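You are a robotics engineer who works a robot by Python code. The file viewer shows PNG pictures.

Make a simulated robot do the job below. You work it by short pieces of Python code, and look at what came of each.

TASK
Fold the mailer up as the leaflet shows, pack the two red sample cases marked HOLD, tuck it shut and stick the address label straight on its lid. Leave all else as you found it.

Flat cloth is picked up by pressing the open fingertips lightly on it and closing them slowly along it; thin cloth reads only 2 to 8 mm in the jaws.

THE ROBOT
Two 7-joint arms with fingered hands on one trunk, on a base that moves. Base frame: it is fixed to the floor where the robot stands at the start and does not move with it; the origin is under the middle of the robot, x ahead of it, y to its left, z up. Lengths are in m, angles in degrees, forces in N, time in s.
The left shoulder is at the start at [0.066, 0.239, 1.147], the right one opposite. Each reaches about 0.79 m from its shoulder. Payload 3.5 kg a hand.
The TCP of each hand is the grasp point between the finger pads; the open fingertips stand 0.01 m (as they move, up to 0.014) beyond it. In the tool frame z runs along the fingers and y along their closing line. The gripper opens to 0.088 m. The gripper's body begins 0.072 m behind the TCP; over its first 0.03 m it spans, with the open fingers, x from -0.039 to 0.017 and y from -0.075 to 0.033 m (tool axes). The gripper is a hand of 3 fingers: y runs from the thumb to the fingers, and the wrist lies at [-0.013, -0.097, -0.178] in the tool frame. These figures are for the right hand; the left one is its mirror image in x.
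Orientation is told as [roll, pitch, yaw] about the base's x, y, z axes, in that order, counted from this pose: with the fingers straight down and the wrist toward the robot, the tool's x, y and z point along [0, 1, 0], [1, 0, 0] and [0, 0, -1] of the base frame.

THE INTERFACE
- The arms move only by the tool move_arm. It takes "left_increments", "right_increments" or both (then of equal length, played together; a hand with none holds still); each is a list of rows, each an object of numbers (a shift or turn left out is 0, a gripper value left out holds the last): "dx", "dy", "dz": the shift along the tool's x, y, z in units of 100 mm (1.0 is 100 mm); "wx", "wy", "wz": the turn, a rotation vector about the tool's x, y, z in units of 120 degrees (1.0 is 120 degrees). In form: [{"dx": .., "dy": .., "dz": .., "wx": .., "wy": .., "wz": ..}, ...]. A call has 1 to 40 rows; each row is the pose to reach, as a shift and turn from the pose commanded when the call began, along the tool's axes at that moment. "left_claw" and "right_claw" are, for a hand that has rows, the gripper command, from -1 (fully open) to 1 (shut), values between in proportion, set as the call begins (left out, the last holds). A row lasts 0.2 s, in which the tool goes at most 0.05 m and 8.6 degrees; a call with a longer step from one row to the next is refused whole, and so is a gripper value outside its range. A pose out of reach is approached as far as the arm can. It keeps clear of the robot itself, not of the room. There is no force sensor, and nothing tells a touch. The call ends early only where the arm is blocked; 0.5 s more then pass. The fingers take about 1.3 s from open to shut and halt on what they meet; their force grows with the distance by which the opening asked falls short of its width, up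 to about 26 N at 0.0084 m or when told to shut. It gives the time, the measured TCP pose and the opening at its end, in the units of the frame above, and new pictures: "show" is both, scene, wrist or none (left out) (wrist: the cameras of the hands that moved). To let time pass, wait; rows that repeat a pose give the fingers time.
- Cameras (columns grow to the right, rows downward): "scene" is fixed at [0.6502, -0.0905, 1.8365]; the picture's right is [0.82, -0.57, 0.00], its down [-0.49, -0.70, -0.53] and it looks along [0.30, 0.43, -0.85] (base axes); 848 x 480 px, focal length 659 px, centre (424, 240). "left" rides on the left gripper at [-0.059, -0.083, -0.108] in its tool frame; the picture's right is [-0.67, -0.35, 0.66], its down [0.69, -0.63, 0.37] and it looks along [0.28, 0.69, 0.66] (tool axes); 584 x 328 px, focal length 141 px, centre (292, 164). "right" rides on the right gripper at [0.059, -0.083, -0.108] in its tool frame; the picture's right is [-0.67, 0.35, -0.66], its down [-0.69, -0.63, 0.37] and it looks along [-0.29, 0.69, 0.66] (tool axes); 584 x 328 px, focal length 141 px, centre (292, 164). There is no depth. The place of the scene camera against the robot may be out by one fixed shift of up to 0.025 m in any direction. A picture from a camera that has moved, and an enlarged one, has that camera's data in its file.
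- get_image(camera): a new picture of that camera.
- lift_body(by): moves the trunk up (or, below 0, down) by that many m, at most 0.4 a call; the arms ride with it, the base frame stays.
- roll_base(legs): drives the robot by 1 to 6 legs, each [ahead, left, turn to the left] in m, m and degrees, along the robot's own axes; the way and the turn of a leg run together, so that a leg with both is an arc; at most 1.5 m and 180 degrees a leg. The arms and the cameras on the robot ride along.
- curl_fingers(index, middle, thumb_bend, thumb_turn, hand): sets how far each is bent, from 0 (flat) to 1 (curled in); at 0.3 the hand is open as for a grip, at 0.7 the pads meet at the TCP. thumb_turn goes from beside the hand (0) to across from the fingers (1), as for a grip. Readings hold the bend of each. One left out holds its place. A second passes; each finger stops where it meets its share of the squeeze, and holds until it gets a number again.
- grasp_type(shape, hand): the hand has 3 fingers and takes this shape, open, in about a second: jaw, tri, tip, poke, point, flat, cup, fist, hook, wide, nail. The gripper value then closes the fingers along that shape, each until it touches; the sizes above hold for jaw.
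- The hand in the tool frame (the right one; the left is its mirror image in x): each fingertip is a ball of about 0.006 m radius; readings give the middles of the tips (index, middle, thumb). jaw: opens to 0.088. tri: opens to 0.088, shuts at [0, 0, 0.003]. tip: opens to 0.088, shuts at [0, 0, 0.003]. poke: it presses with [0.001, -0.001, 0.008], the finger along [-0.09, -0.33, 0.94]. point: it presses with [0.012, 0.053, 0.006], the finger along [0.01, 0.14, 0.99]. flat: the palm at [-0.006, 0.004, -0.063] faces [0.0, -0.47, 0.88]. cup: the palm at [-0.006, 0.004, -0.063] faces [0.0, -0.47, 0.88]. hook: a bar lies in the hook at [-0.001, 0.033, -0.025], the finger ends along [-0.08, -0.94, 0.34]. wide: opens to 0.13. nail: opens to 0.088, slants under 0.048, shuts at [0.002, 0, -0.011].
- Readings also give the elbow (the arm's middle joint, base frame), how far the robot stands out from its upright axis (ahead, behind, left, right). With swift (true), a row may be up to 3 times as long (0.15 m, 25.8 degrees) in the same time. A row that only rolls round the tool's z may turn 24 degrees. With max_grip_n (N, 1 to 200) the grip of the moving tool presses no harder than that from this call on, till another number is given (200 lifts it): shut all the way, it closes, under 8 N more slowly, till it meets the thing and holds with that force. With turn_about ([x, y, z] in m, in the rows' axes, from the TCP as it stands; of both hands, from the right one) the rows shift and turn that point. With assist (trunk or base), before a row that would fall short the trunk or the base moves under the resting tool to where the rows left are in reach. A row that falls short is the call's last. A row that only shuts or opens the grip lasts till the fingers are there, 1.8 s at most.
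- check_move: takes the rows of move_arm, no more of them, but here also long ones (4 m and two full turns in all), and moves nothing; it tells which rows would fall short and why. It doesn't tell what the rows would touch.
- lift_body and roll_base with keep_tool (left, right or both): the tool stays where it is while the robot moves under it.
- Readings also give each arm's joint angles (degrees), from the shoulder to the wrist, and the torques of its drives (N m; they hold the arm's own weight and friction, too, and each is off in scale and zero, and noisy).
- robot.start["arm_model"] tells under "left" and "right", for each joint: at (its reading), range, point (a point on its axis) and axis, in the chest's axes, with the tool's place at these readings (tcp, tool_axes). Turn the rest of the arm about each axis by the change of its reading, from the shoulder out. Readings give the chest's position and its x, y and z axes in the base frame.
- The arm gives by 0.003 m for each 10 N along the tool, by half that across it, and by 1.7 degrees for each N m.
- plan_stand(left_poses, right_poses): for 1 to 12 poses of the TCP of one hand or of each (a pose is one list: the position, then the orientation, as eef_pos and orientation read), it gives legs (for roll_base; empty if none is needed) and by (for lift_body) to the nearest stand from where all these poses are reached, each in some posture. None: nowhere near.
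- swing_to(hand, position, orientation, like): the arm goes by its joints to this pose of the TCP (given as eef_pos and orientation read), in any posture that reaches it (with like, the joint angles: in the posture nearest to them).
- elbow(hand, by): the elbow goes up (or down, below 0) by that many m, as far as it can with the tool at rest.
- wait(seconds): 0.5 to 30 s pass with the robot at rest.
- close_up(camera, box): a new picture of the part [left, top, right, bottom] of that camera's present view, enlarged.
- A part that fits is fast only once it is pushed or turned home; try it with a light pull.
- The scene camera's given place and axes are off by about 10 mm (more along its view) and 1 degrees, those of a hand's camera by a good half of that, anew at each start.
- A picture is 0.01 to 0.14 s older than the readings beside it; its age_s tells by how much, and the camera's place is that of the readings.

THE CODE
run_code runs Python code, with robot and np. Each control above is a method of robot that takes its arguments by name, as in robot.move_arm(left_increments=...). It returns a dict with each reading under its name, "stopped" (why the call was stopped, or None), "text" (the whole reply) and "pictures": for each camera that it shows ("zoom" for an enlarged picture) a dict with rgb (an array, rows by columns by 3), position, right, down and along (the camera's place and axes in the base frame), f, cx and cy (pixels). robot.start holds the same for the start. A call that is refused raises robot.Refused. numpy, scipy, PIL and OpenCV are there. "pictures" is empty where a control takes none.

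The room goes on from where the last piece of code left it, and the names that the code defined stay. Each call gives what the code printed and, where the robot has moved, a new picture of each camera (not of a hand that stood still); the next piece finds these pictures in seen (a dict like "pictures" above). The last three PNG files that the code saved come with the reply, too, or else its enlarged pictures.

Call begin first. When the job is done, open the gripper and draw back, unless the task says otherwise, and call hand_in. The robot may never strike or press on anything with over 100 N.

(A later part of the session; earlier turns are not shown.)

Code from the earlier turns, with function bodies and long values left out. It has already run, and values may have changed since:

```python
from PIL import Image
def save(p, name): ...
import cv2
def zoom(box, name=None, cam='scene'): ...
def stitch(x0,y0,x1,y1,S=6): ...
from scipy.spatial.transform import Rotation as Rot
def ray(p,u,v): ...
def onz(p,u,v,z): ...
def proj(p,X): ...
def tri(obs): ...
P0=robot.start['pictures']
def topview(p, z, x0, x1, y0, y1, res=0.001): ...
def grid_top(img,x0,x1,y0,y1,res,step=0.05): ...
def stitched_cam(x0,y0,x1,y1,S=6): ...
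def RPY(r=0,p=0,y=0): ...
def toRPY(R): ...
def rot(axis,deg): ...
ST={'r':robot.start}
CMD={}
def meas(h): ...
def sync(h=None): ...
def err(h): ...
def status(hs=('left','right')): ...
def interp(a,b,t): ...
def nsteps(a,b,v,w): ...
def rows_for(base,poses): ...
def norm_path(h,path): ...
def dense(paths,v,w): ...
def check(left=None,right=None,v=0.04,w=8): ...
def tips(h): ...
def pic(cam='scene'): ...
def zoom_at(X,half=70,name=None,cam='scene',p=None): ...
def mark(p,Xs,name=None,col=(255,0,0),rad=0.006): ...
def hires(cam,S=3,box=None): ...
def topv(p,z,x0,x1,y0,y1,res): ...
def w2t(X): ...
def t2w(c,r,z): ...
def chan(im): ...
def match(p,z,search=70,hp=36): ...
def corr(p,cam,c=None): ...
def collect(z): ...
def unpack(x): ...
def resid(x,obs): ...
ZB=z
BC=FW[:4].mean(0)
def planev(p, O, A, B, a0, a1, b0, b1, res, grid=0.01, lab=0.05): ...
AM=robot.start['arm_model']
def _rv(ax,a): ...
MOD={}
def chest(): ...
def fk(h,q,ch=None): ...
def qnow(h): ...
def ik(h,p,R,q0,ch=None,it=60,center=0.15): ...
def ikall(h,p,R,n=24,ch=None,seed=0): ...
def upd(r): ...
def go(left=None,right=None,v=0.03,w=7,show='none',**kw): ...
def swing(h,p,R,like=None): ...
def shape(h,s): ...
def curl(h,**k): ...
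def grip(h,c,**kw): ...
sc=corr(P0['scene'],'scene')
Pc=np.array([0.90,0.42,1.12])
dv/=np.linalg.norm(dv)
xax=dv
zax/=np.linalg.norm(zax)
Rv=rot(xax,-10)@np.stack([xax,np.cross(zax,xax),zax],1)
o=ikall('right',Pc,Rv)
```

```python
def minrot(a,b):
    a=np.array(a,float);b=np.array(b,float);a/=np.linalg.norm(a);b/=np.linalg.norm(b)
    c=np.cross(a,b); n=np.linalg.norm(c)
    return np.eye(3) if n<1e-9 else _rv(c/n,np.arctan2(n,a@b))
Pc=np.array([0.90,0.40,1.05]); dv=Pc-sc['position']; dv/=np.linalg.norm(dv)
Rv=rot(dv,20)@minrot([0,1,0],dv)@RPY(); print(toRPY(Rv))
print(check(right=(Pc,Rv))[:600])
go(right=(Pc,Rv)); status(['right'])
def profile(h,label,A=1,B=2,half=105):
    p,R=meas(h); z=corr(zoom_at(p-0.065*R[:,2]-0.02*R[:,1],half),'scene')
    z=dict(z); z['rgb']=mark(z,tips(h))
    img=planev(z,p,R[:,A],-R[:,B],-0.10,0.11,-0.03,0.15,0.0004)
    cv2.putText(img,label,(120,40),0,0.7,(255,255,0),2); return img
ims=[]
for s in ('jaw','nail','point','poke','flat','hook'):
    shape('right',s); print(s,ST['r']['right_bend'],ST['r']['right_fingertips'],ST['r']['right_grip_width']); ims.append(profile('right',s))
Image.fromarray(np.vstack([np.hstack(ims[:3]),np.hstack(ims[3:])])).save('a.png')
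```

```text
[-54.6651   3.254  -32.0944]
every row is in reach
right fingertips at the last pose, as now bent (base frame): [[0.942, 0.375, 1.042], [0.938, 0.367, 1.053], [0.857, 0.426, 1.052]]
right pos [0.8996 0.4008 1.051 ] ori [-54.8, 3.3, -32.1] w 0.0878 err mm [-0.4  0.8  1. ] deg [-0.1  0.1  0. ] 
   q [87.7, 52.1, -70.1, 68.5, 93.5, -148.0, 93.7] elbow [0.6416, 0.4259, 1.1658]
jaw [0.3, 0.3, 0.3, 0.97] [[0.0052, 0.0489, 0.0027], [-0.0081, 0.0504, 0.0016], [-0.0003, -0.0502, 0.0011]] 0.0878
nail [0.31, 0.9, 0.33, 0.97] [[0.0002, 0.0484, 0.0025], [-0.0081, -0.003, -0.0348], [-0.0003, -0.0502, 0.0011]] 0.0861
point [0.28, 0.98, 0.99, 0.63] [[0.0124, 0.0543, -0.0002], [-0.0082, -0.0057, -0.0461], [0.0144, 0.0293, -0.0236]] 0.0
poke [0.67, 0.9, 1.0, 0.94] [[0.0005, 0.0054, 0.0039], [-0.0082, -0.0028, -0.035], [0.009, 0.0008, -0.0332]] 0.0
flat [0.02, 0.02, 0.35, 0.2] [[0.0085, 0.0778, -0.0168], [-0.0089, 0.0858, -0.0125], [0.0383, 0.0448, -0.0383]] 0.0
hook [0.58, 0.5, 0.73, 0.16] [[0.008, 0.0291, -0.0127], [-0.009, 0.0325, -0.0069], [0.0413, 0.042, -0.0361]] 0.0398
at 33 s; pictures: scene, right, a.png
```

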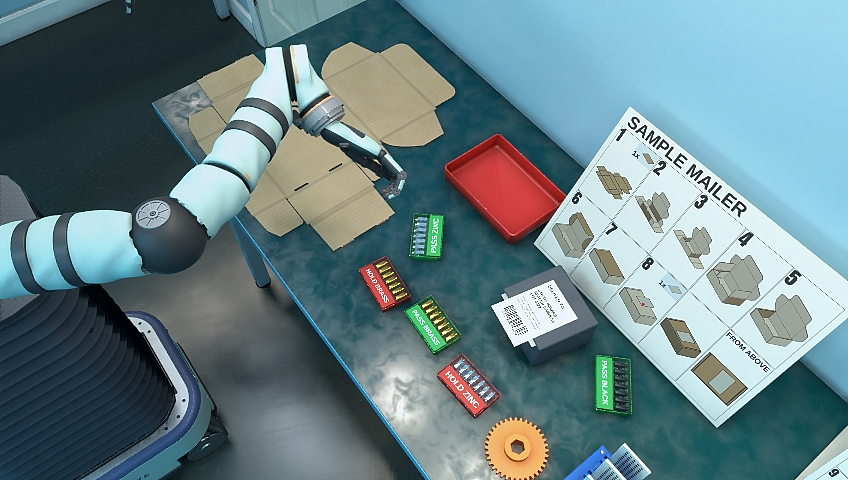

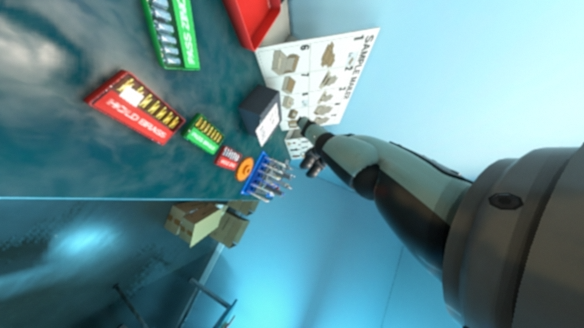

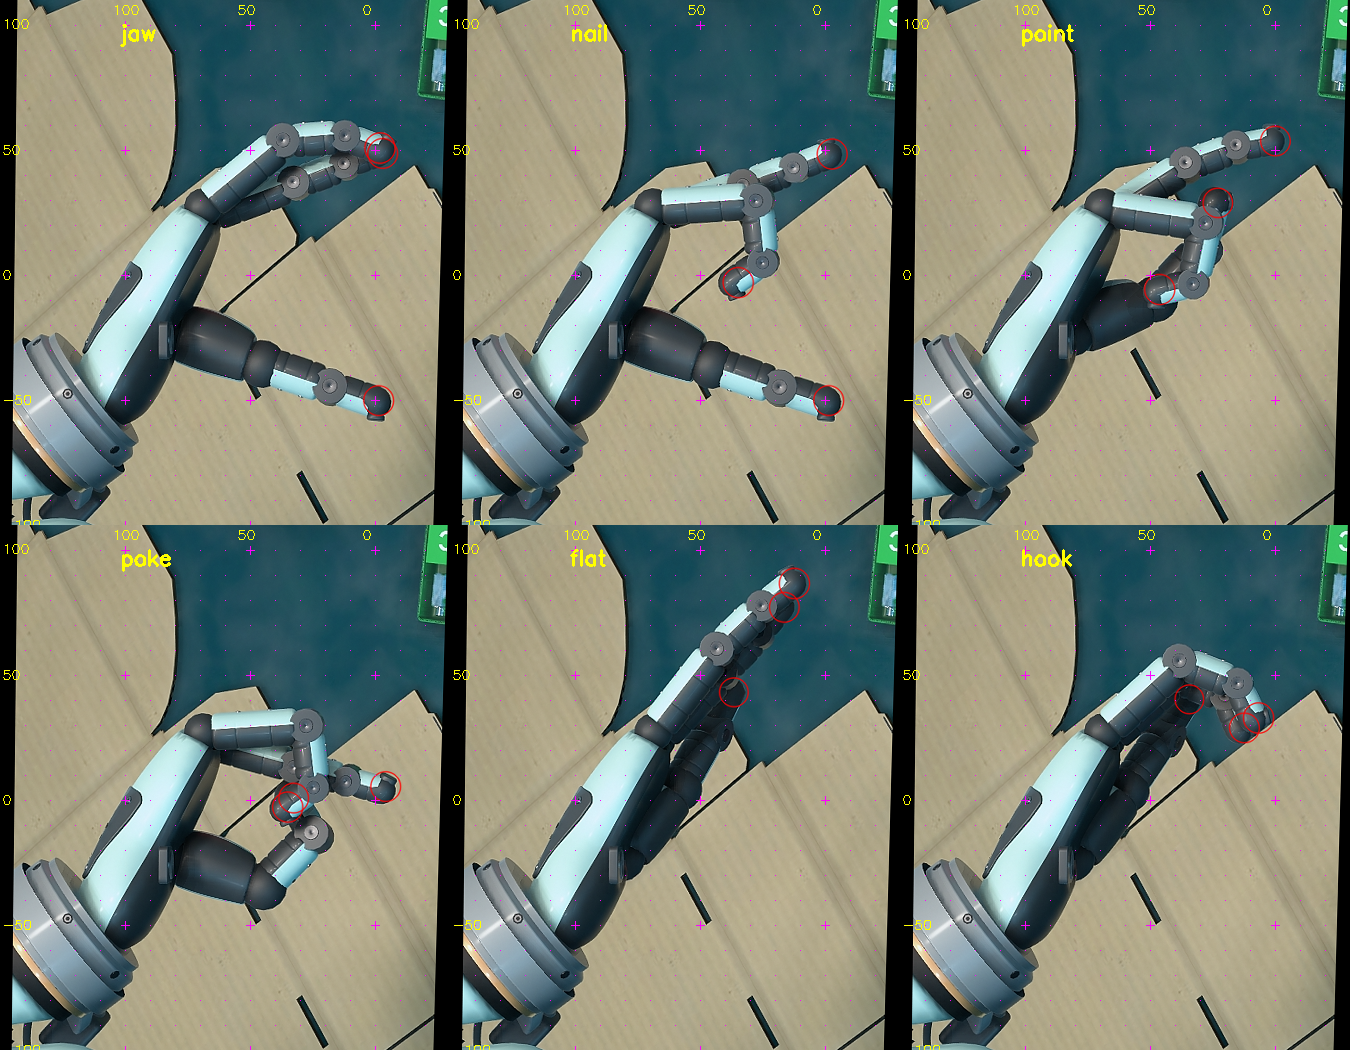

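```python
def profile2(h,label,half=70):
    p,R=meas(h); z=corr(zoom_at(p-0.03*R[:,2],half),'scene')
    z=dict(z); z['rgb']=mark(z,tips(h))
    img=planev(z,p,R[:,1],-R[:,2],-0.05,0.06,-0.02,0.09,0.0002)
    cv2.putText(img,label,(120,40),0,0.7,(255,255,0),2); return img
ims=[]
shape('right','nail')
for c in (-0.2,0.1,0.5,0.95):
    grip('right',c); print(c,ST['r']['right_bend'],ST['r']['right_fingertips'],ST['r']['right_grip_width']); ims.append(profile2('right','nail %.2f'%c))
shape('right','jaw')
for c in (0.4,0.95):
    grip('right',c); print(c,ST['r']['right_bend'],ST['r']['right_fingertips'],ST['r']['right_grip_width']); ims.append(profile2('right','jaw %.2f'%c))
Image.fromarray(np.vstack([np.hstack(ims[:3]),np.hstack(ims[3:])])).save('a.png')
```

```text
-0.2 [0.53, 0.93, 0.38, 1.0] [[-0.0002, 0.0302, -0.0074], [-0.0081, -0.0033, -0.0406], [0.0005, -0.0305, -0.0095]] 0.0514
0.1 [0.61, 0.93, 0.39, 1.0] [[0.0004, 0.0257, -0.0113], [-0.0081, -0.0033, -0.0406], [0.0007, -0.025, -0.0119]] 0.0396
0.5 [0.71, 0.93, 0.5, 1.0] [[0.0017, 0.0154, -0.0107], [-0.0081, -0.0033, -0.0406], [0.0013, -0.017, -0.0112]] 0.022
0.95 [0.75, 0.93, 0.5, 1.0] [[0.0029, 0.0068, -0.0107], [-0.0069, -0.0031, -0.0398], [0.0021, -0.0076, -0.0124]] 0.003
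0.4 [0.58, 0.58, 0.57, 1.0] [[0.0051, 0.0189, 0.0027], [-0.009, 0.0184, 0.0031], [0.0001, -0.0196, 0.002]] 0.0275
0.95 [0.71, 0.7, 0.68, 1.0] [[0.0055, 0.0052, 0.0026], [-0.0091, 0.0059, 0.0025], [-0.0001, -0.0059, 0.0016]] 0.0035
at 44 s; pictures: scene, right, a.png
```

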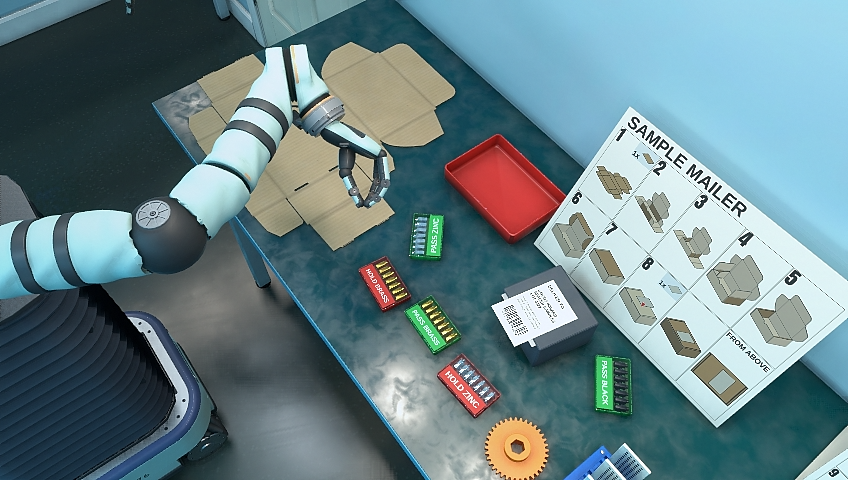

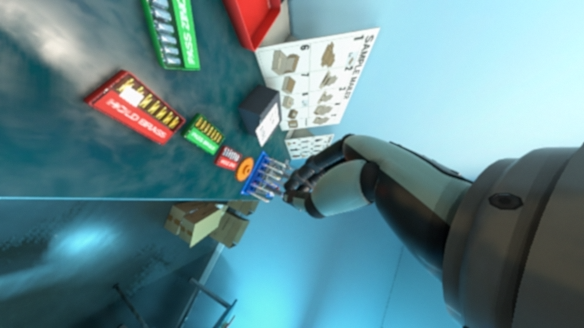

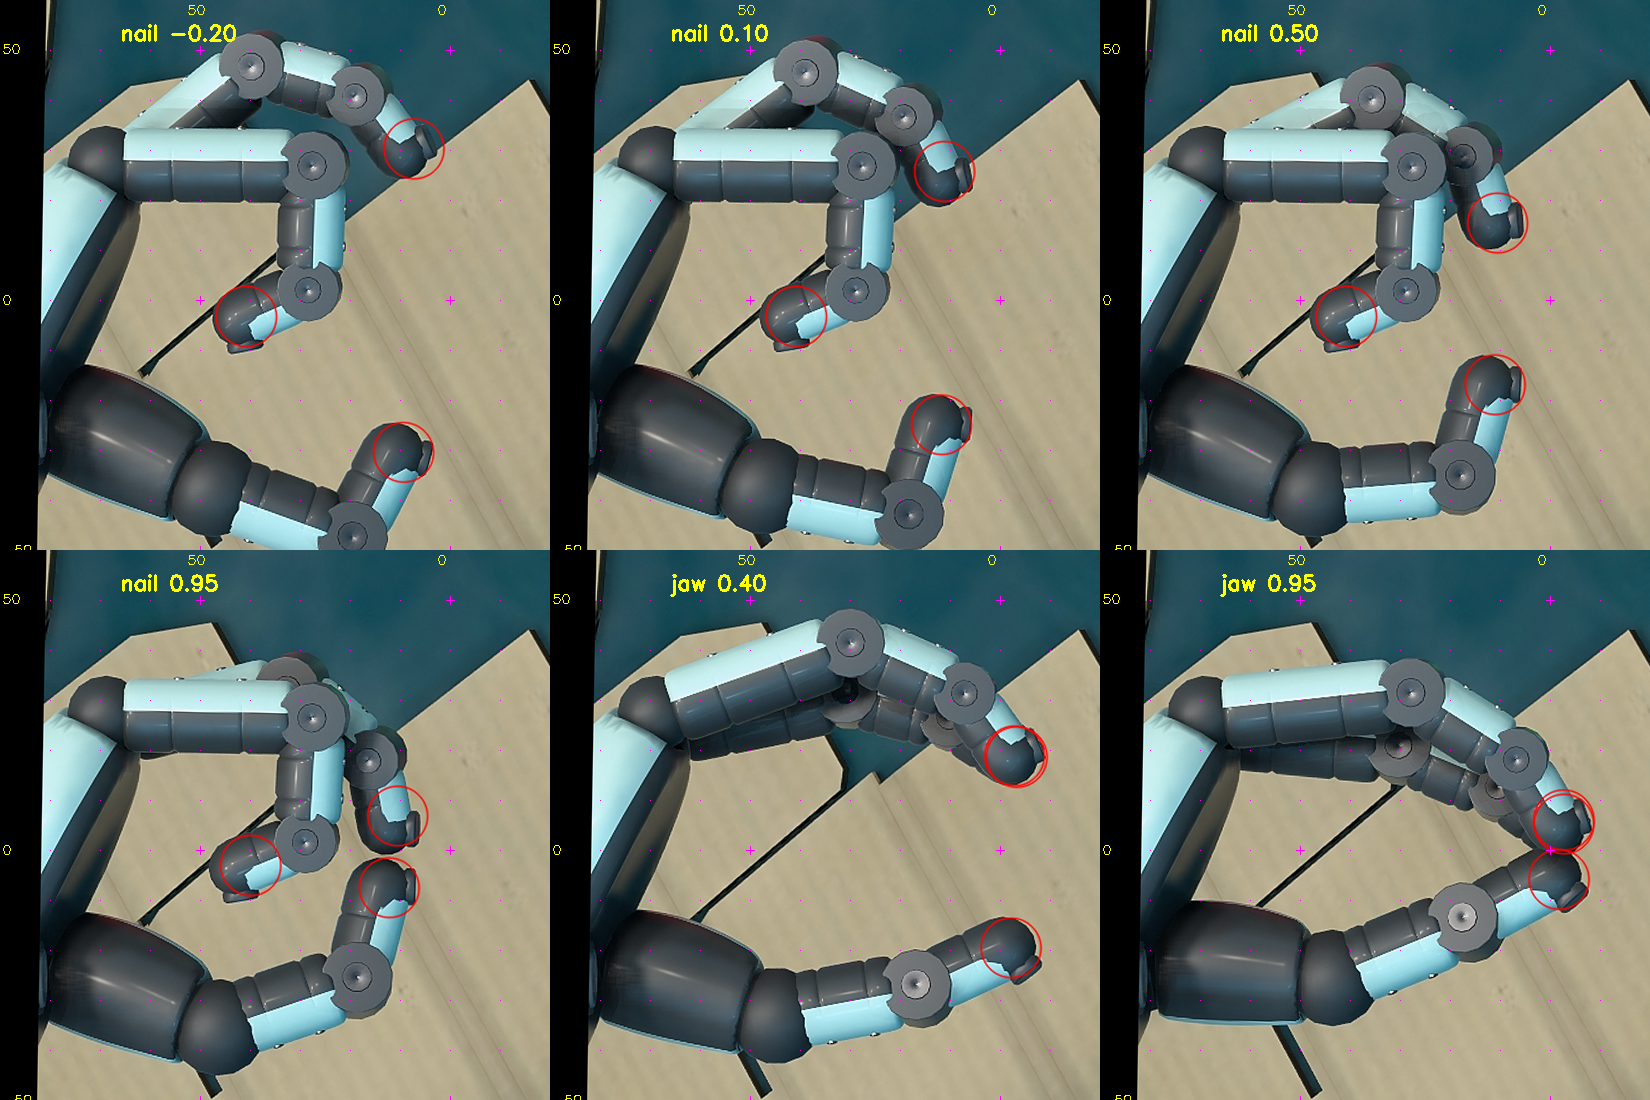

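```python
def mir(P,su=1,sv=1): return [(u*su,v*sv) for u,v in P]
PAN={}
def addp(n,par,h0,nd,poly): PAN[n]=dict(par=par,h=np.array([*h0,-1.0])/1000,n=np.array([*nd,0.]),poly=np.array([[u,v,0] for u,v in poly])/1000)
addp('base',None,(0,0),(1,0),[(74.3,116),(74.3,-116),(-74.3,-116),(-74.3,116)])
addp('front','base',(-74.3,0),(-1,0),[(-74.3,112.7),(-147.5,112.7),(-147.5,11),(-137,0),(-147.5,-11),(-147.5,-112.7),(-74.3,-112.7)])
addp('back','base',(74.3,0),(1,0),[(74.3,112.7),(147.3,112.7),(147.3,-112.7),(74.3,-112.7)])
addp('lid','back',(147.3,0),(1,0),[(147.3,105),(292,105),(292,-105),(147.3,-105)])
addp('tuck','lid',(292,0),(1,0),[(292,100.3),(338,100.3),(352,94),(359,80),(359,-80),(352,-94),(338,-100.3),(292,-100.3)])
ear=[(77.5,112.7),(77.5,179),(81.5,183),(129.5,183),(142,158),(145,112.7)]
for s,sv in (('L',1),('R',-1)):
    addp('fe'+s,'front',(0,112.7*sv),(0,sv),mir(ear,-1,sv))
    addp('be'+s,'back',(0,112.7*sv),(0,sv),mir(ear,1,sv))
    addp('wing'+s,'lid',(0,105*sv),(0,sv),mir([(150,105),(152,116),(158,127),(166,137),(177,147),(193,158),(211,169),(263,169),(285.5,105)],1,sv))
    addp('out'+s,'base',(0,116*sv),(0,sv),mir([(75.5,116),(75.5,189.5),(-75.5,189.5),(-75.5,116)],1,sv))
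    addp('sp'+s,'out'+s,(0,189.5*sv),(0,sv),mir([(71.5,189.5),(71.5,196),(-71.5,196),(-71.5,189.5)],1,sv))
    addp('in'+s,'sp'+s,(0,196*sv),(0,sv),mir([(71.5,196),(68.5,267.7),(53,267.7),(52,270.7),(26,270.7),(25,267.7),(-25,267.7),(-26,270.7),(-52,270.7),(-53,267.7),(-68.5,267.7),(-71.5,196)],1,sv))
M=dict(x=BC[0],y=BC[1],z=ZB,yaw=1.2,roll=0,pitch=0,**{n:0. for n in PAN if n!='base'})
def frames(m=None):
    m=M if m is None else m; F={}
    for n,p in PAN.items():
        if p['par'] is None: F[n]=(rot([0,0,1],m['yaw'])@rot([0,1,0],m['pitch'])@rot([1,0,0],m['roll']),np.array([m['x'],m['y'],m['z']])); continue
        R,t=F[p['par']]; Ri=_rv(np.cross(p['n'],[0,0,1]),np.radians(m[n])); F[n]=(R@Ri,t+R@(p['h']-Ri@p['h']))
    return F
def PW(n,u,v,w=0,m=None,**kw):
    m=dict(M if m is None else m,**kw); R,t=frames(m)[n]; return R@np.array([u,v,w])/1000+t
def B(u,v,w=0): return PW('base',u,v,w)
def BR(): return frames()['base'][0]
def seg(img,p,A,Bb,col):
    X=A+(Bb-A)*np.linspace(0,1,12)[:,None]; ok=((X-p['position'])@p['along'])>0.01
    uv=proj(p,X[ok])-0.5
    if len(uv)>1 and np.abs(uv).max()<2e4: cv2.polylines(img,[np.round(uv*16).astype(np.int32)],False,col,1,cv2.LINE_AA,4)
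def overlay(p,name=None,m=None,only=None):
    img=np.ascontiguousarray(p['rgb']).copy(); F=frames(m)
    for n,pn in PAN.items():
        if only and n not in only: continue
        W=pn['poly']@F[n][0].T+F[n][1]
        for i in range(len(W)): seg(img,p,W[i],W[(i+1)%len(W)],(255,0,0))
    if name: Image.fromarray(img).save(name)
    return img
def look(X=None,half=130,cam='scene'):
    X=B(40,0,30) if X is None else X
    if cam=='scene': return corr(zoom_at(X,half,p=sc),cam)
    return corr(zoom_at(X,half,cam=cam),cam) if half<292 else corr(pic(cam),cam)
# table frame
TO=B(-172,266,-2); TR=rot([0,0,1],1.2); print('table corner',TO)
def T(a,b,z=0): return TO+TR@np.array([a,b,z])/1000
def at(h,X,R,pt):
    pt=np.array(pt,float)
    return (np.array(X)-R@pt,R)
def fix(h,tol=0.0012):
    # in free air: take out the offset between the tracked and the real command
    tgt=CMD[h]; e,a=err(h)
    if np.linalg.norm(e)>tol*1000 or np.linalg.norm(a)>0.6:
        sync(h); go(**{h:tgt})
shape('right','jaw')
go(right=([0.85,0.5,0.98],RPY()))
RL=RPY(0,0,-45)
go(left=[(B(0,30,120),RL),(B(0,30,20),RL)]); fix('left'); status(['left'])
for hgt in (14,12,10,9,8,7,6,5):
    go(left=(B(0,30,hgt),None),v=0.005); r=ST['r']
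    print(hgt,np.round(err('left')[0],1),np.round((tips('left')[:,2]-ZB)*1000,1),r['left_bend'],r['left_joint torques'])
```

```text
table corner [0.7617 1.0284 0.8037]
left pos [0.9393 0.7955 0.8274] ori [0.1, 0.0, -45.1] w 0.0875 err mm [ 0.7 -0.5  1.7] deg [ 0.1 -0.1 -0.1] 
   q [68.5, 14.9, -43.4, 51.5, 72.4, -63.6, 8.8] elbow [0.6358, 1.0334, 1.0168]
14 [2.  0.3 2.3] [14.2 13.1 15.6] [0.3, 0.3, 0.3, 0.97] [15.37, 3.08, 3.02, 3.53, -0.05, 0.42, 0.0]
12 [ 1.6 -0.5  2.3] [12.2 11.1 13.6] [0.3, 0.3, 0.3, 0.97] [15.69, 2.51, 2.91, 3.47, -0.04, 0.44, 0.02]
10 [ 1.9 -2.   2.8] [10.8  9.7 12. ] [0.3, 0.3, 0.3, 0.97] [15.07, 2.84, 2.75, 3.14, -0.07, 0.36, 0.03]
9 [ 1.6 -1.5  3.7] [10.6  9.5 12. ] [0.3, 0.3, 0.3, 0.97] [15.87, 2.5, 3.03, 3.37, -0.02, 0.44, 0.01]
8 [ 1.2 -0.9  2.4] [8.2 7.1 9.8] [0.3, 0.3, 0.3, 0.97] [15.41, 2.24, 2.82, 3.47, -0.04, 0.47, 0.02]
7 [1.1 0.8 3. ] [7.8 6.7 9.4] [0.3, 0.3, 0.3, 0.97] [15.45, 2.16, 2.91, 3.43, -0.01, 0.47, 0.01]
6 [ 1.4 -1.4  1.5] [5.4 4.3 6.8] [0.3, 0.3, 0.3, 0.97] [15.18, 2.33, 2.96, 3.56, -0.06, 0.46, 0.05]
5 [ 3.5 -0.2  1.7] [4.6 3.5 6. ] [0.3, 0.3, 0.3, 0.97] [15.01, 2.8, 2.75, 2.8, -0.08, 0.4, -0.02]
at 60 s; pictures: scene, right, left
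```

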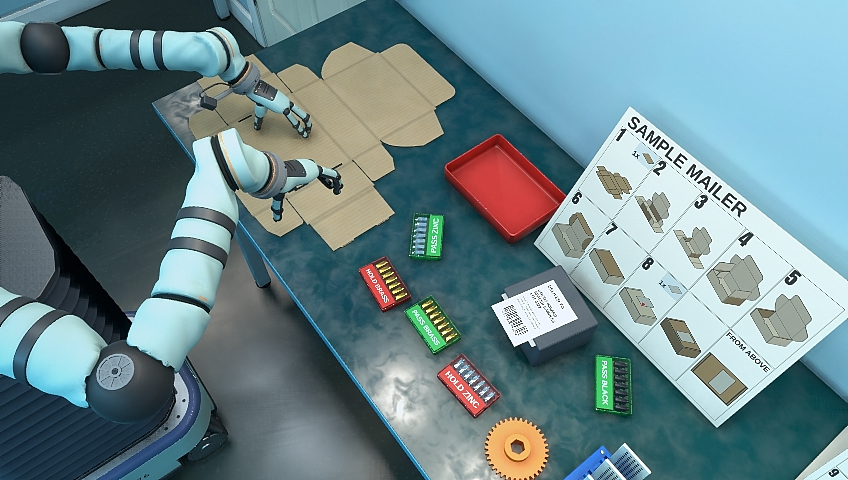

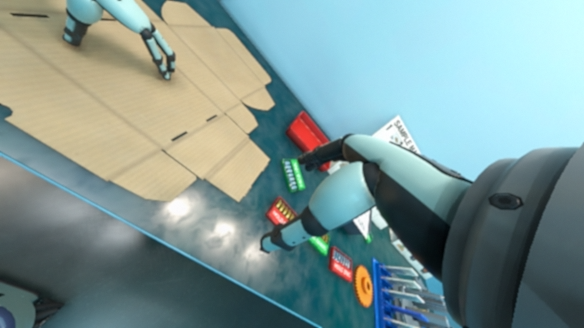

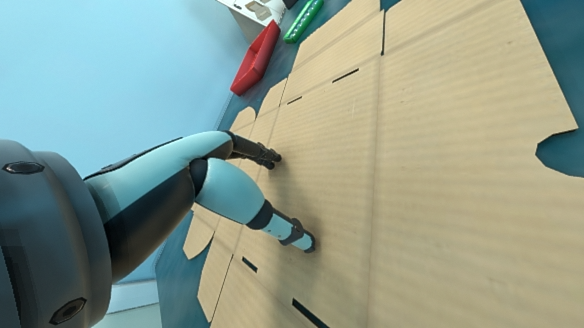

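```python
def tau(h): return np.array(ST['r'][h+'_joint torques'])
def force(h,t0,X=None):
    p,R,pts,axs=fk(h,qnow(h)); X=p if X is None else X
    J=np.cross(axs,X-pts); W=1/np.array([0.3,0.25,0.15,0.15,0.04,0.04,0.03])
    return -np.linalg.lstsq(J*W[:,None],(tau(h)-t0)*W,rcond=None)[0]
t0L=np.array([15.4,2.4,2.87,3.45,-0.04,0.46,0.02])
for hgt in (4,3,2):
    go(left=(B(0,30,hgt),None),v=0.005); r=ST['r']
    print(hgt,np.round(err('left')[0],1),np.round((tips('left')[:,2]-ZB)*1000,1),r['left_fingertips'],r['left_joint torques'],force('left',t0L))
overlay(look(half=170),'a.png')
```

```text
4 [3.6 0.2 2.8] [4.9 3.6 5.8] [[-0.0046, 0.0489, 0.0021], [0.009, 0.0501, 0.0035], [0.0002, -0.0502, 0.0007]] [13.98, 2.14, 2.07, 3.08, -0.02, 0.27, 0.03] [0.3121 0.403  2.5079]
3 [2.6 0.5 3.4] [4.6 3.7 5.3] [[-0.0046, 0.0489, 0.0021], [0.0093, 0.0504, 0.0031], [0.0002, -0.0502, 0.0007]] [14.43, 1.11, 2.07, 2.91, 0.18, 0.1, 0.05] [2.2409 0.2708 2.0123]
2 [2.2 0.3 4.7] [5.  4.  5.6] [[-0.0046, 0.0489, 0.0021], [0.0093, 0.0504, 0.0031], [0.0002, -0.0502, 0.0007]] [12.43, 1.97, 1.79, 2.41, 0.0, -0.01, -0.03] [1.1198 0.0551 4.3395]
at 65 s; pictures: scene, a.png
```

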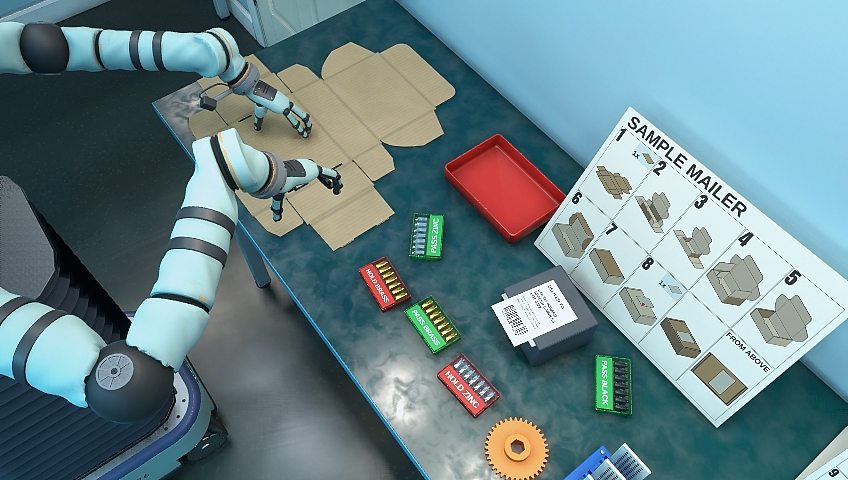

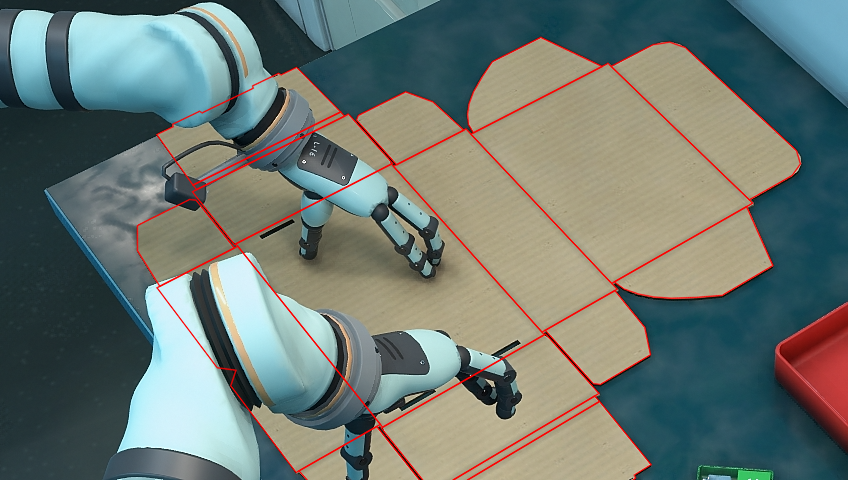

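```python
def shiftM(d):
    M['x']+=d[0]; M['y']+=d[1]
d=TR@np.array([-0.07,0.06,0])
go(left=(CMD['left'][0]+d+[0,0,-0.001],None),v=0.01); shiftM(d); status(['left']); print(force('left',t0L))
overlay(look(half=190),'a.png')
```

```text
left pos [0.87   0.8532 0.8114] ori [-0.1, -0.7, -45.1] w 0.0879 err mm [ 2.7 -1.4  4.7] deg [-0.6 -0.4 -0.1] 
   q [53.6, 28.8, -43.5, 81.7, 69.0, -68.9, 20.8] elbow [0.5914, 1.1286, 0.9774]
[ 3.3208 -3.6149  4.154 ]
at 70 s; pictures: scene, left, a.png
```

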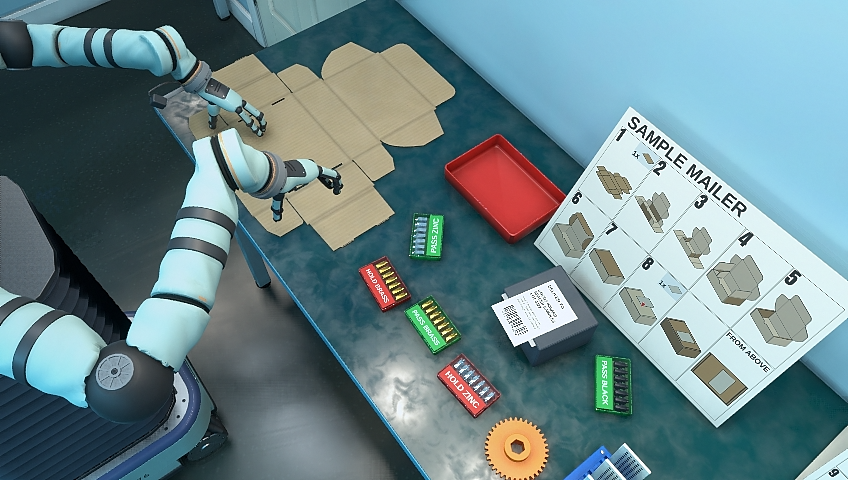

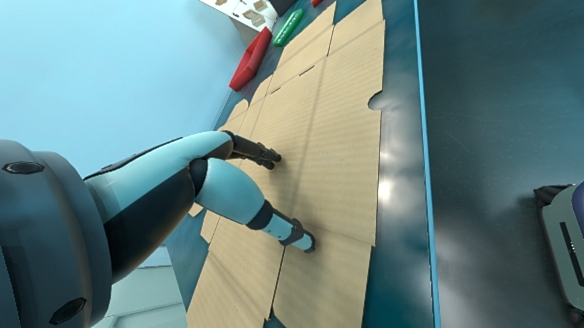

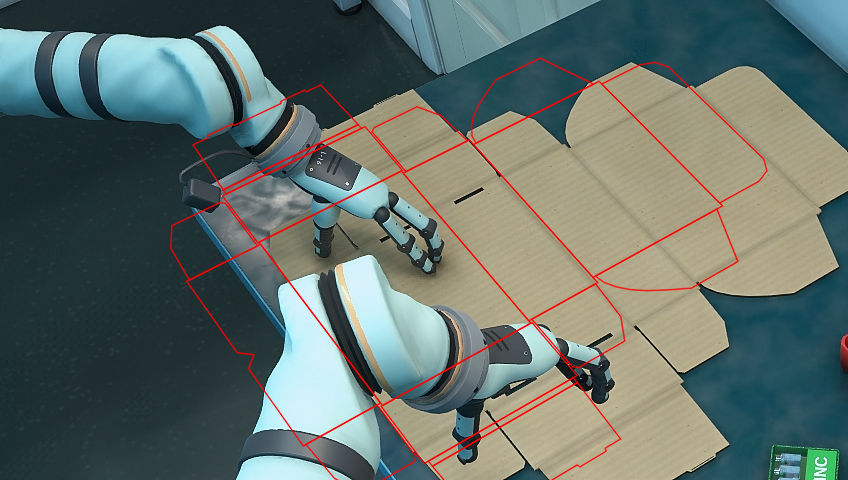

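```python
shiftM(-d)
go(left=[(CMD['left'][0]+[0,0,0.02],None),(B(10,30,20),None),(B(10,30,8),None)]); t0L=tau('left')
for hgt in (2,-2,-5):
    go(left=(B(10,30,hgt),None),v=0.005); r=ST['r']
    print(hgt,np.round(err('left')[0],1),np.round((tips('left')[:,2]-ZB)*1000,1),r['left_fingertips'],force('left',t0L))
go(left=(B(-15,30,-5),None),v=0.004); print(force('left',t0L),ST['r']['left_fingertips']); status(['left'])
overlay(look(half=190),'a.png')
```

```text
2 [ 2.7 -1.5  5.1] [5.2 4.1 6.2] [[-0.0046, 0.0489, 0.0021], [0.0095, 0.0489, 0.0031], [0.0002, -0.0502, 0.0007]] [-0.202   0.918   2.5049]
-2 [ 2.7 -1.5  8.7] [5.3 4.2 5.3] [[-0.0046, 0.0489, 0.0021], [0.0087, 0.0506, 0.0032], [0.0002, -0.0502, 0.0007]] [-0.5842  0.493   8.4653]
-5 [ 3.9 -2.  10.7] [4.7 3.6 3.9] [[-0.0046, 0.0489, 0.0021], [0.0087, 0.0506, 0.0032], [0.0002, -0.0502, 0.0007]] [-0.4633  1.2634 13.7386]
[ 6.5463 -2.3057  9.8204] [[-0.0048, 0.0493, 0.0032], [0.0083, 0.0523, 0.0027], [-0.0032, -0.0508, 0.0007]]
left pos [0.927  0.7931 0.8111] ori [0.0, -1.1, -45.0] w 0.0823 err mm [ 3.4 -2.6 10.4] deg [-0.8 -0.8  0. ] 
   q [65.1, 15.1, -43.7, 55.1, 69.2, -61.7, 10.2] elbow [0.626, 1.0427, 1.0032]
at 80 s; pictures: scene, left, a.png
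```

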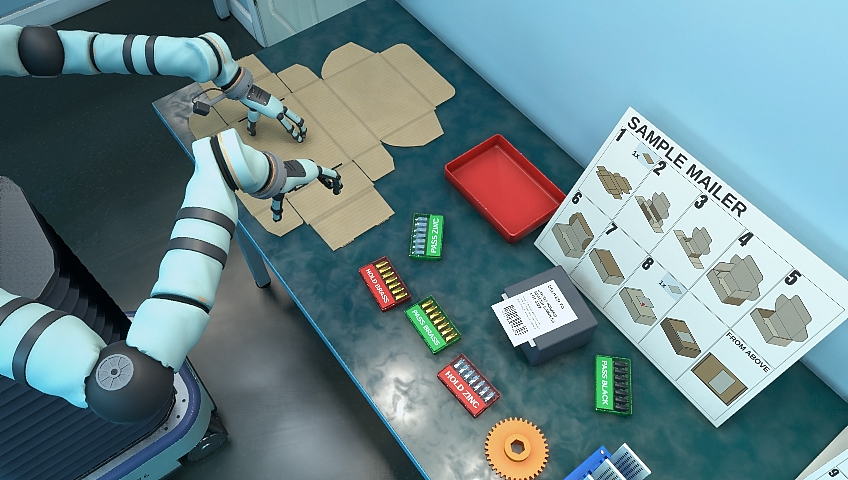

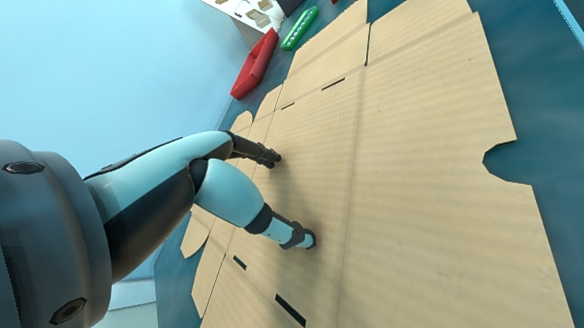

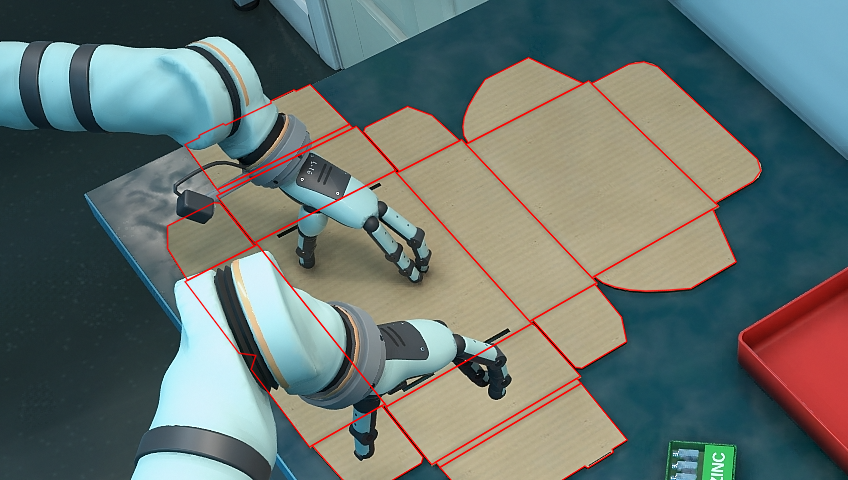

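```python
go(left=[(B(-12,30,15),None),(B(5,45,15),None),(B(5,45,8),None)],v=0.01); t0L=tau('left')
go(left=(B(5,45,-2),None),v=0.004); print('left F',force('left',t0L))
shape('right','nail'); grip('right',0.5); curl('right',index=0.0)
print(ST['r']['right_fingertips'],ST['r']['right_bend'])
TH=np.array(ST['r']['right_fingertips'][2]); RR=RPY(0,0,1.2)
go(right=[at('right',B(-162,-55,100),RR,TH),at('right',B(-162,-55,15),RR,TH)]); fix('right'); status(['right'])
def inB(X,n='base'):
    R,t=frames()[n]; return np.round((np.array(X)-t)@R*1000,1)
go(right=at('right',B(-162,-55,9),RR,TH),v=0.003); t0R=tau('right')
for hgt in (6,5,4,3,2,1):
    go(right=at('right',B(-162,-55,hgt),RR,TH),v=0.003); F=force('right',t0R)
    print(hgt,inB(tips('right')[2]),ST['r']['right_fingertips'][2],F)
    if F[2]>1.5: break
save(look(B(-155,-55,0),60,'left'),'a.png'); save(look(B(-155,-55,0),50,'right'),'b.png')
```

```text
left F [0.3988 0.9141 9.0134]
[[0.0071, 0.0535, -0.0044], [-0.0077, -0.0026, -0.0393], [0.0012, -0.0178, -0.0108]] [0.31, 0.93, 0.41, 1.0]
right pos [0.7956 0.7069 0.8122] ori [0.0, -0.6, 1.6] w 0.0839 err mm [-0.6  0.1  2.3] deg [ 0.  -0.6  0.4] 
   q [54.9, 41.1, -62.8, 109.2, 52.2, -95.8, 104.7] elbow [0.5923, 0.4266, 1.0025]
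6 [-161.9  -55.9    5.7] [0.0009, -0.0172, -0.0105] [ 0.2436  0.0315 -0.0037]
5 [-160.6  -55.9    6.2] [0.0017, -0.0172, -0.011] [ 0.0139 -0.2376  0.3801]
4 [-160.5  -56.3    6.5] [0.0012, -0.0171, -0.0113] [-0.521  -0.2336  0.7069]
3 [-161.6  -55.7    4.3] [0.0012, -0.0171, -0.0113] [ 0.2493 -0.1869 -0.2763]
2 [-161.2  -56.3    5.6] [0.0012, -0.0171, -0.0113] [ 0.1424 -0.3929 -0.1669]
1 [-160.8  -55.3    2.8] [0.0012, -0.0171, -0.0113] [-0.0917 -0.3718  0.1243]
at 97 s; pictures: scene, right, left, a.png, b.png
```

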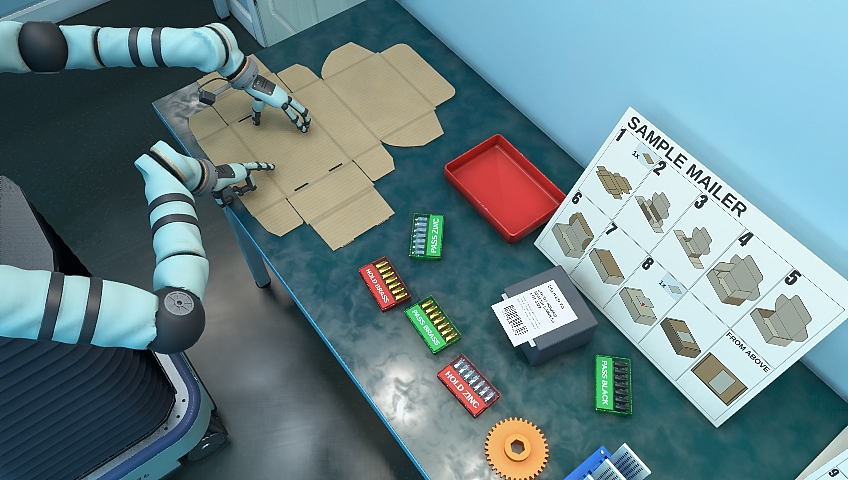

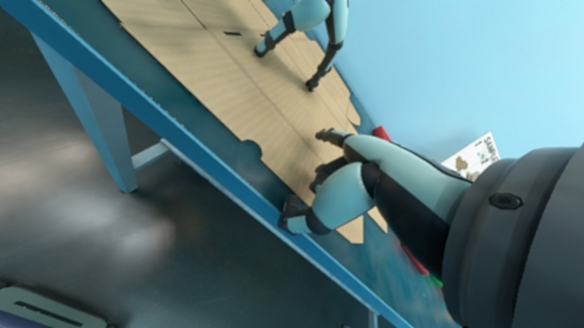

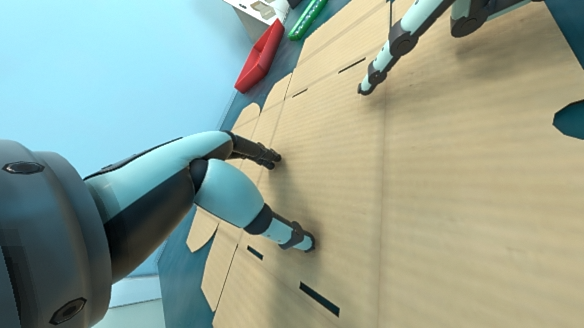

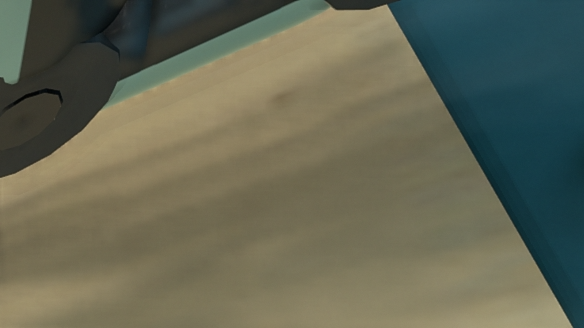

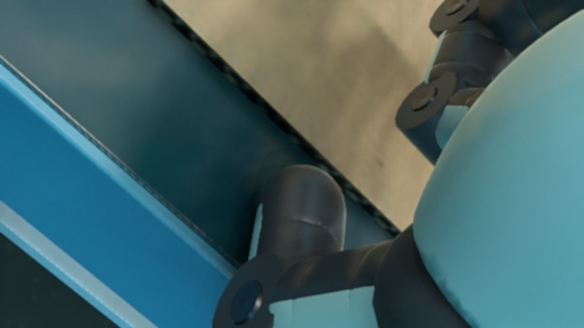

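```python
print(ST['r']['right_fingertips'],ST['r']['right_bend'],inB(tips('right')))
for hgt in (0,-1,-2,-3):
    go(right=at('right',B(-162,-55,hgt),RR,TH),v=0.003); F=force('right',t0R)
    print(hgt,inB(tips('right')[2]),ST['r']['right_fingertips'][2],F)
    if F[2]>1.2: break
save(look(B(-155,-55,0),35,'right'),'b.png')
```

```text
[[0.01, 0.0808, -0.0198], [-0.0077, -0.0026, -0.0393], [0.0012, -0.0171, -0.0113]] [0.0, 0.93, 0.48, 1.0] [[ -63.1  -45.8   12.2]
 [-146.5  -64.1   31. ]
 [-160.8  -55.3    2.8]]
0 [-161.1  -55.5    2.1] [0.0012, -0.0171, -0.0113] [ 0.6502  0.0821 -0.6882]
-1 [-160.6  -54.7   -0.1] [0.0012, -0.0171, -0.0113] [ 0.981  -0.0596  0.4713]
-2 [-160.4  -54.8   -0.1] [0.0012, -0.0171, -0.0113] [-0.819   0.1171  2.649 ]
at 99 s; pictures: scene, b.png
```

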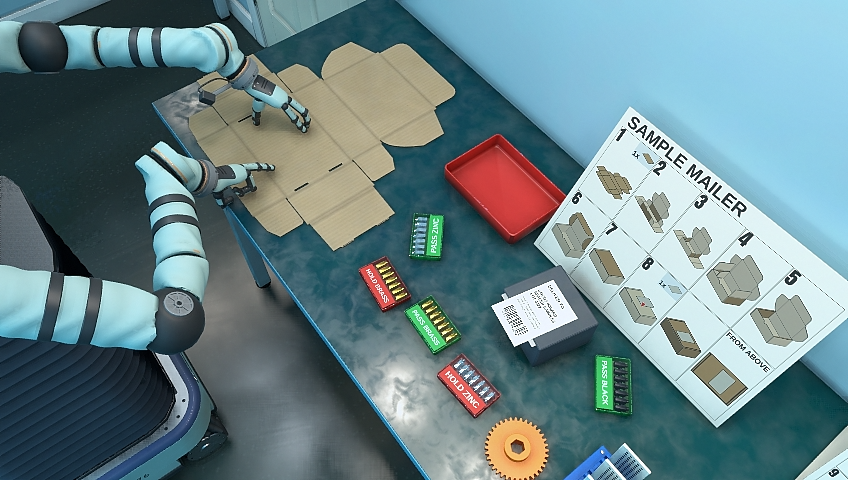

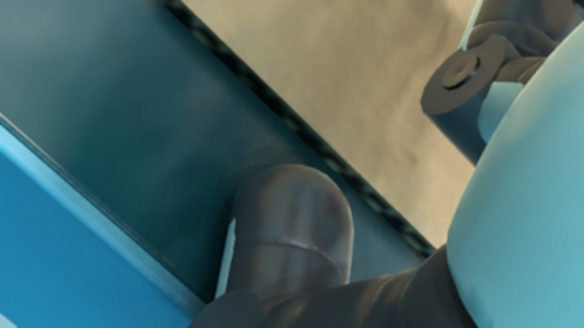

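```python
ims=[]
for u in (-157,-154,-152,-150,-148,-146):
    go(right=at('right',B(u,-55,-1.5),RR,TH),v=0.002); F=force('right',t0R)
    print(u,inB(tips('right')[2]),ST['r']['right_fingertips'][2],F)
    ims.append(look(tips('right')[2]+[0.005,0,0],35,'right')['rgb'])
    if F[0]<-7: break
def sheet(ims,name,n=3):
    ims=list(ims)
    while len(ims)%n: ims.append(np.zeros_like(ims[0]))
    Image.fromarray(np.vstack([np.hstack(ims[i:i+n]) for i in range(0,len(ims),n)])).save(name)
sheet(ims,'a.png')
```

```text
-157 [-155.2  -54.6    1.1] [0.0012, -0.0171, -0.0113] [ 0.2103 -0.1618 -0.433 ]
-154 [-152.1  -56.     1.9] [0.0012, -0.0171, -0.0113] [-0.5956 -0.6385  1.0436]
-152 [-150.3  -56.7    1.4] [0.0012, -0.0171, -0.0113] [-0.137   0.0833  0.0495]
-150 [-150.   -55.4    1.2] [0.0011, -0.0175, -0.011] [-1.8397 -0.1481  0.8648]
-148 [-149.8  -56.4   -0.1] [0.0008, -0.0193, -0.0112] [-2.5871  0.624   0.5086]
-146 [-150.7  -54.6    1.3] [0.0011, -0.0215, -0.0116] [-5.6396 -0.9134  3.264 ]
at 104 s; pictures: scene, right, a.png
```

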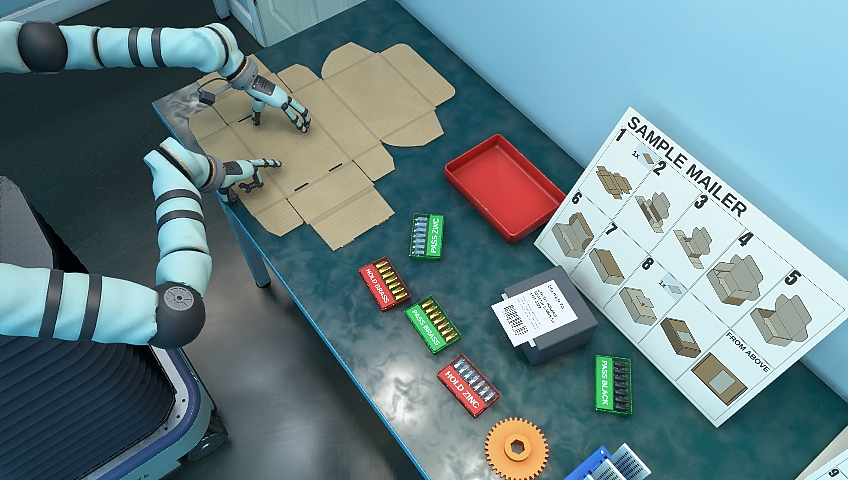

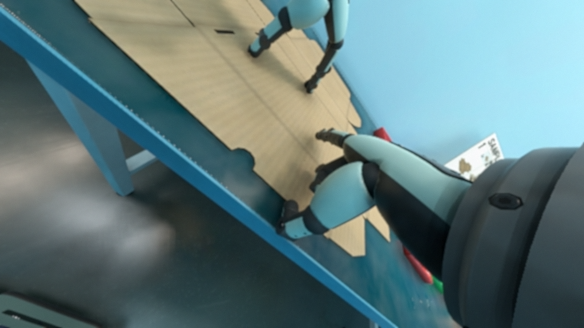

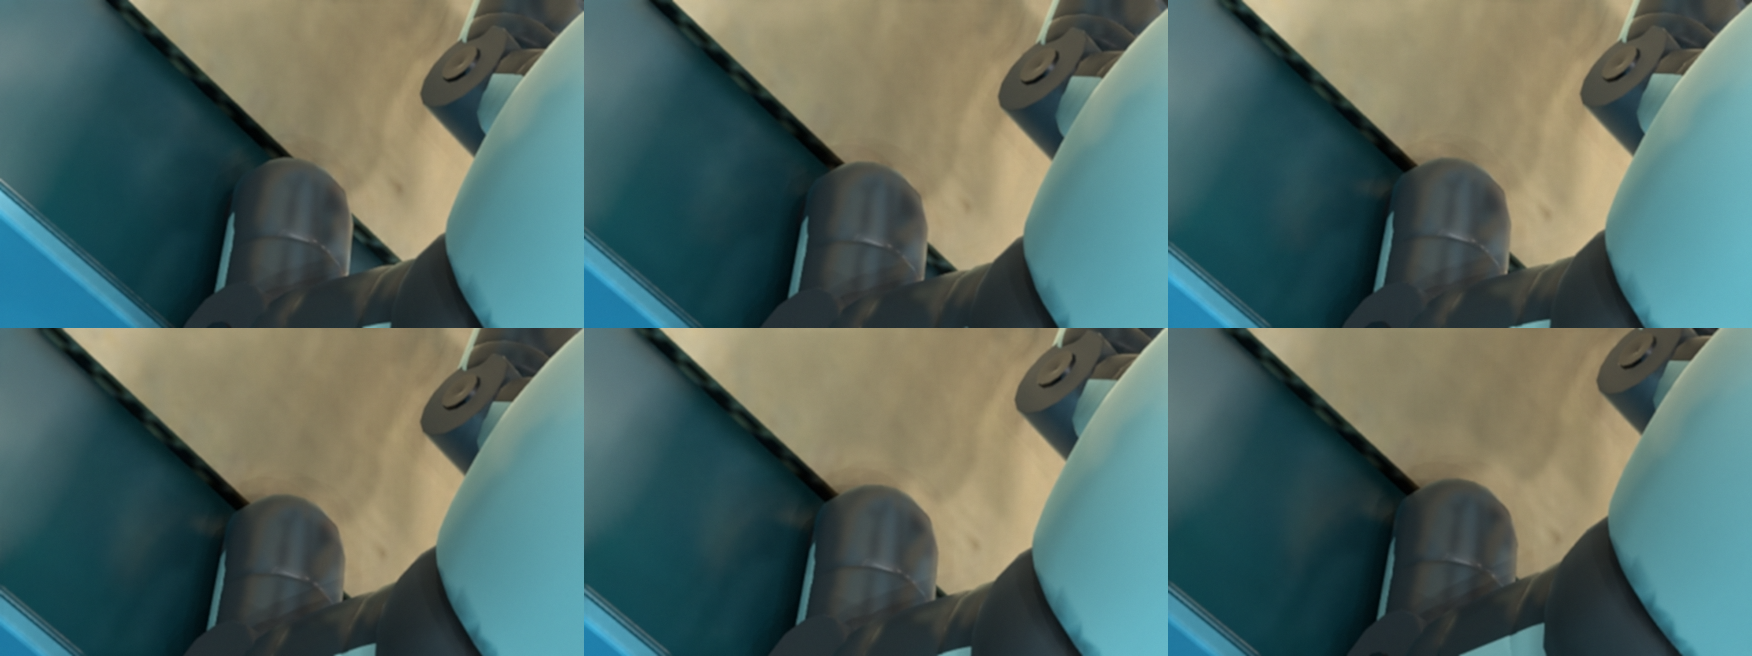

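```python
ims=[]
for a in (3,6,10,15):
    go(right=at('right',PW('front',-146,-55,-1.5,front=a),RR,TH),v=0.002); F=force('right',t0R)
    print(a,inB(tips('right')[2]),ST['r']['right_fingertips'][2],F)
    ims.append(look(tips('right')[2]+[0.005,0,0],45,'right')['rgb'])
sheet(ims,'a.png',2)
overlay(look(half=150),'b.png')
```

```text
3 [-149.8  -55.2    3.6] [0.0011, -0.0215, -0.0116] [-4.0526 -0.7233 -0.6103]
6 [-149.9  -56.6    5.8] [0.0003, -0.0212, -0.0114] [-1.7744  0.4464 -1.4924]
10 [-145.1  -56.3   12.5] [0.0011, -0.0184, -0.0119] [-0.4978 -0.0756  0.6201]
15 [-143.3  -55.2   18.2] [0.0011, -0.0184, -0.0119] [-0.6392 -0.2055  0.7095]
at 110 s; pictures: scene, right, a.png, b.png
```

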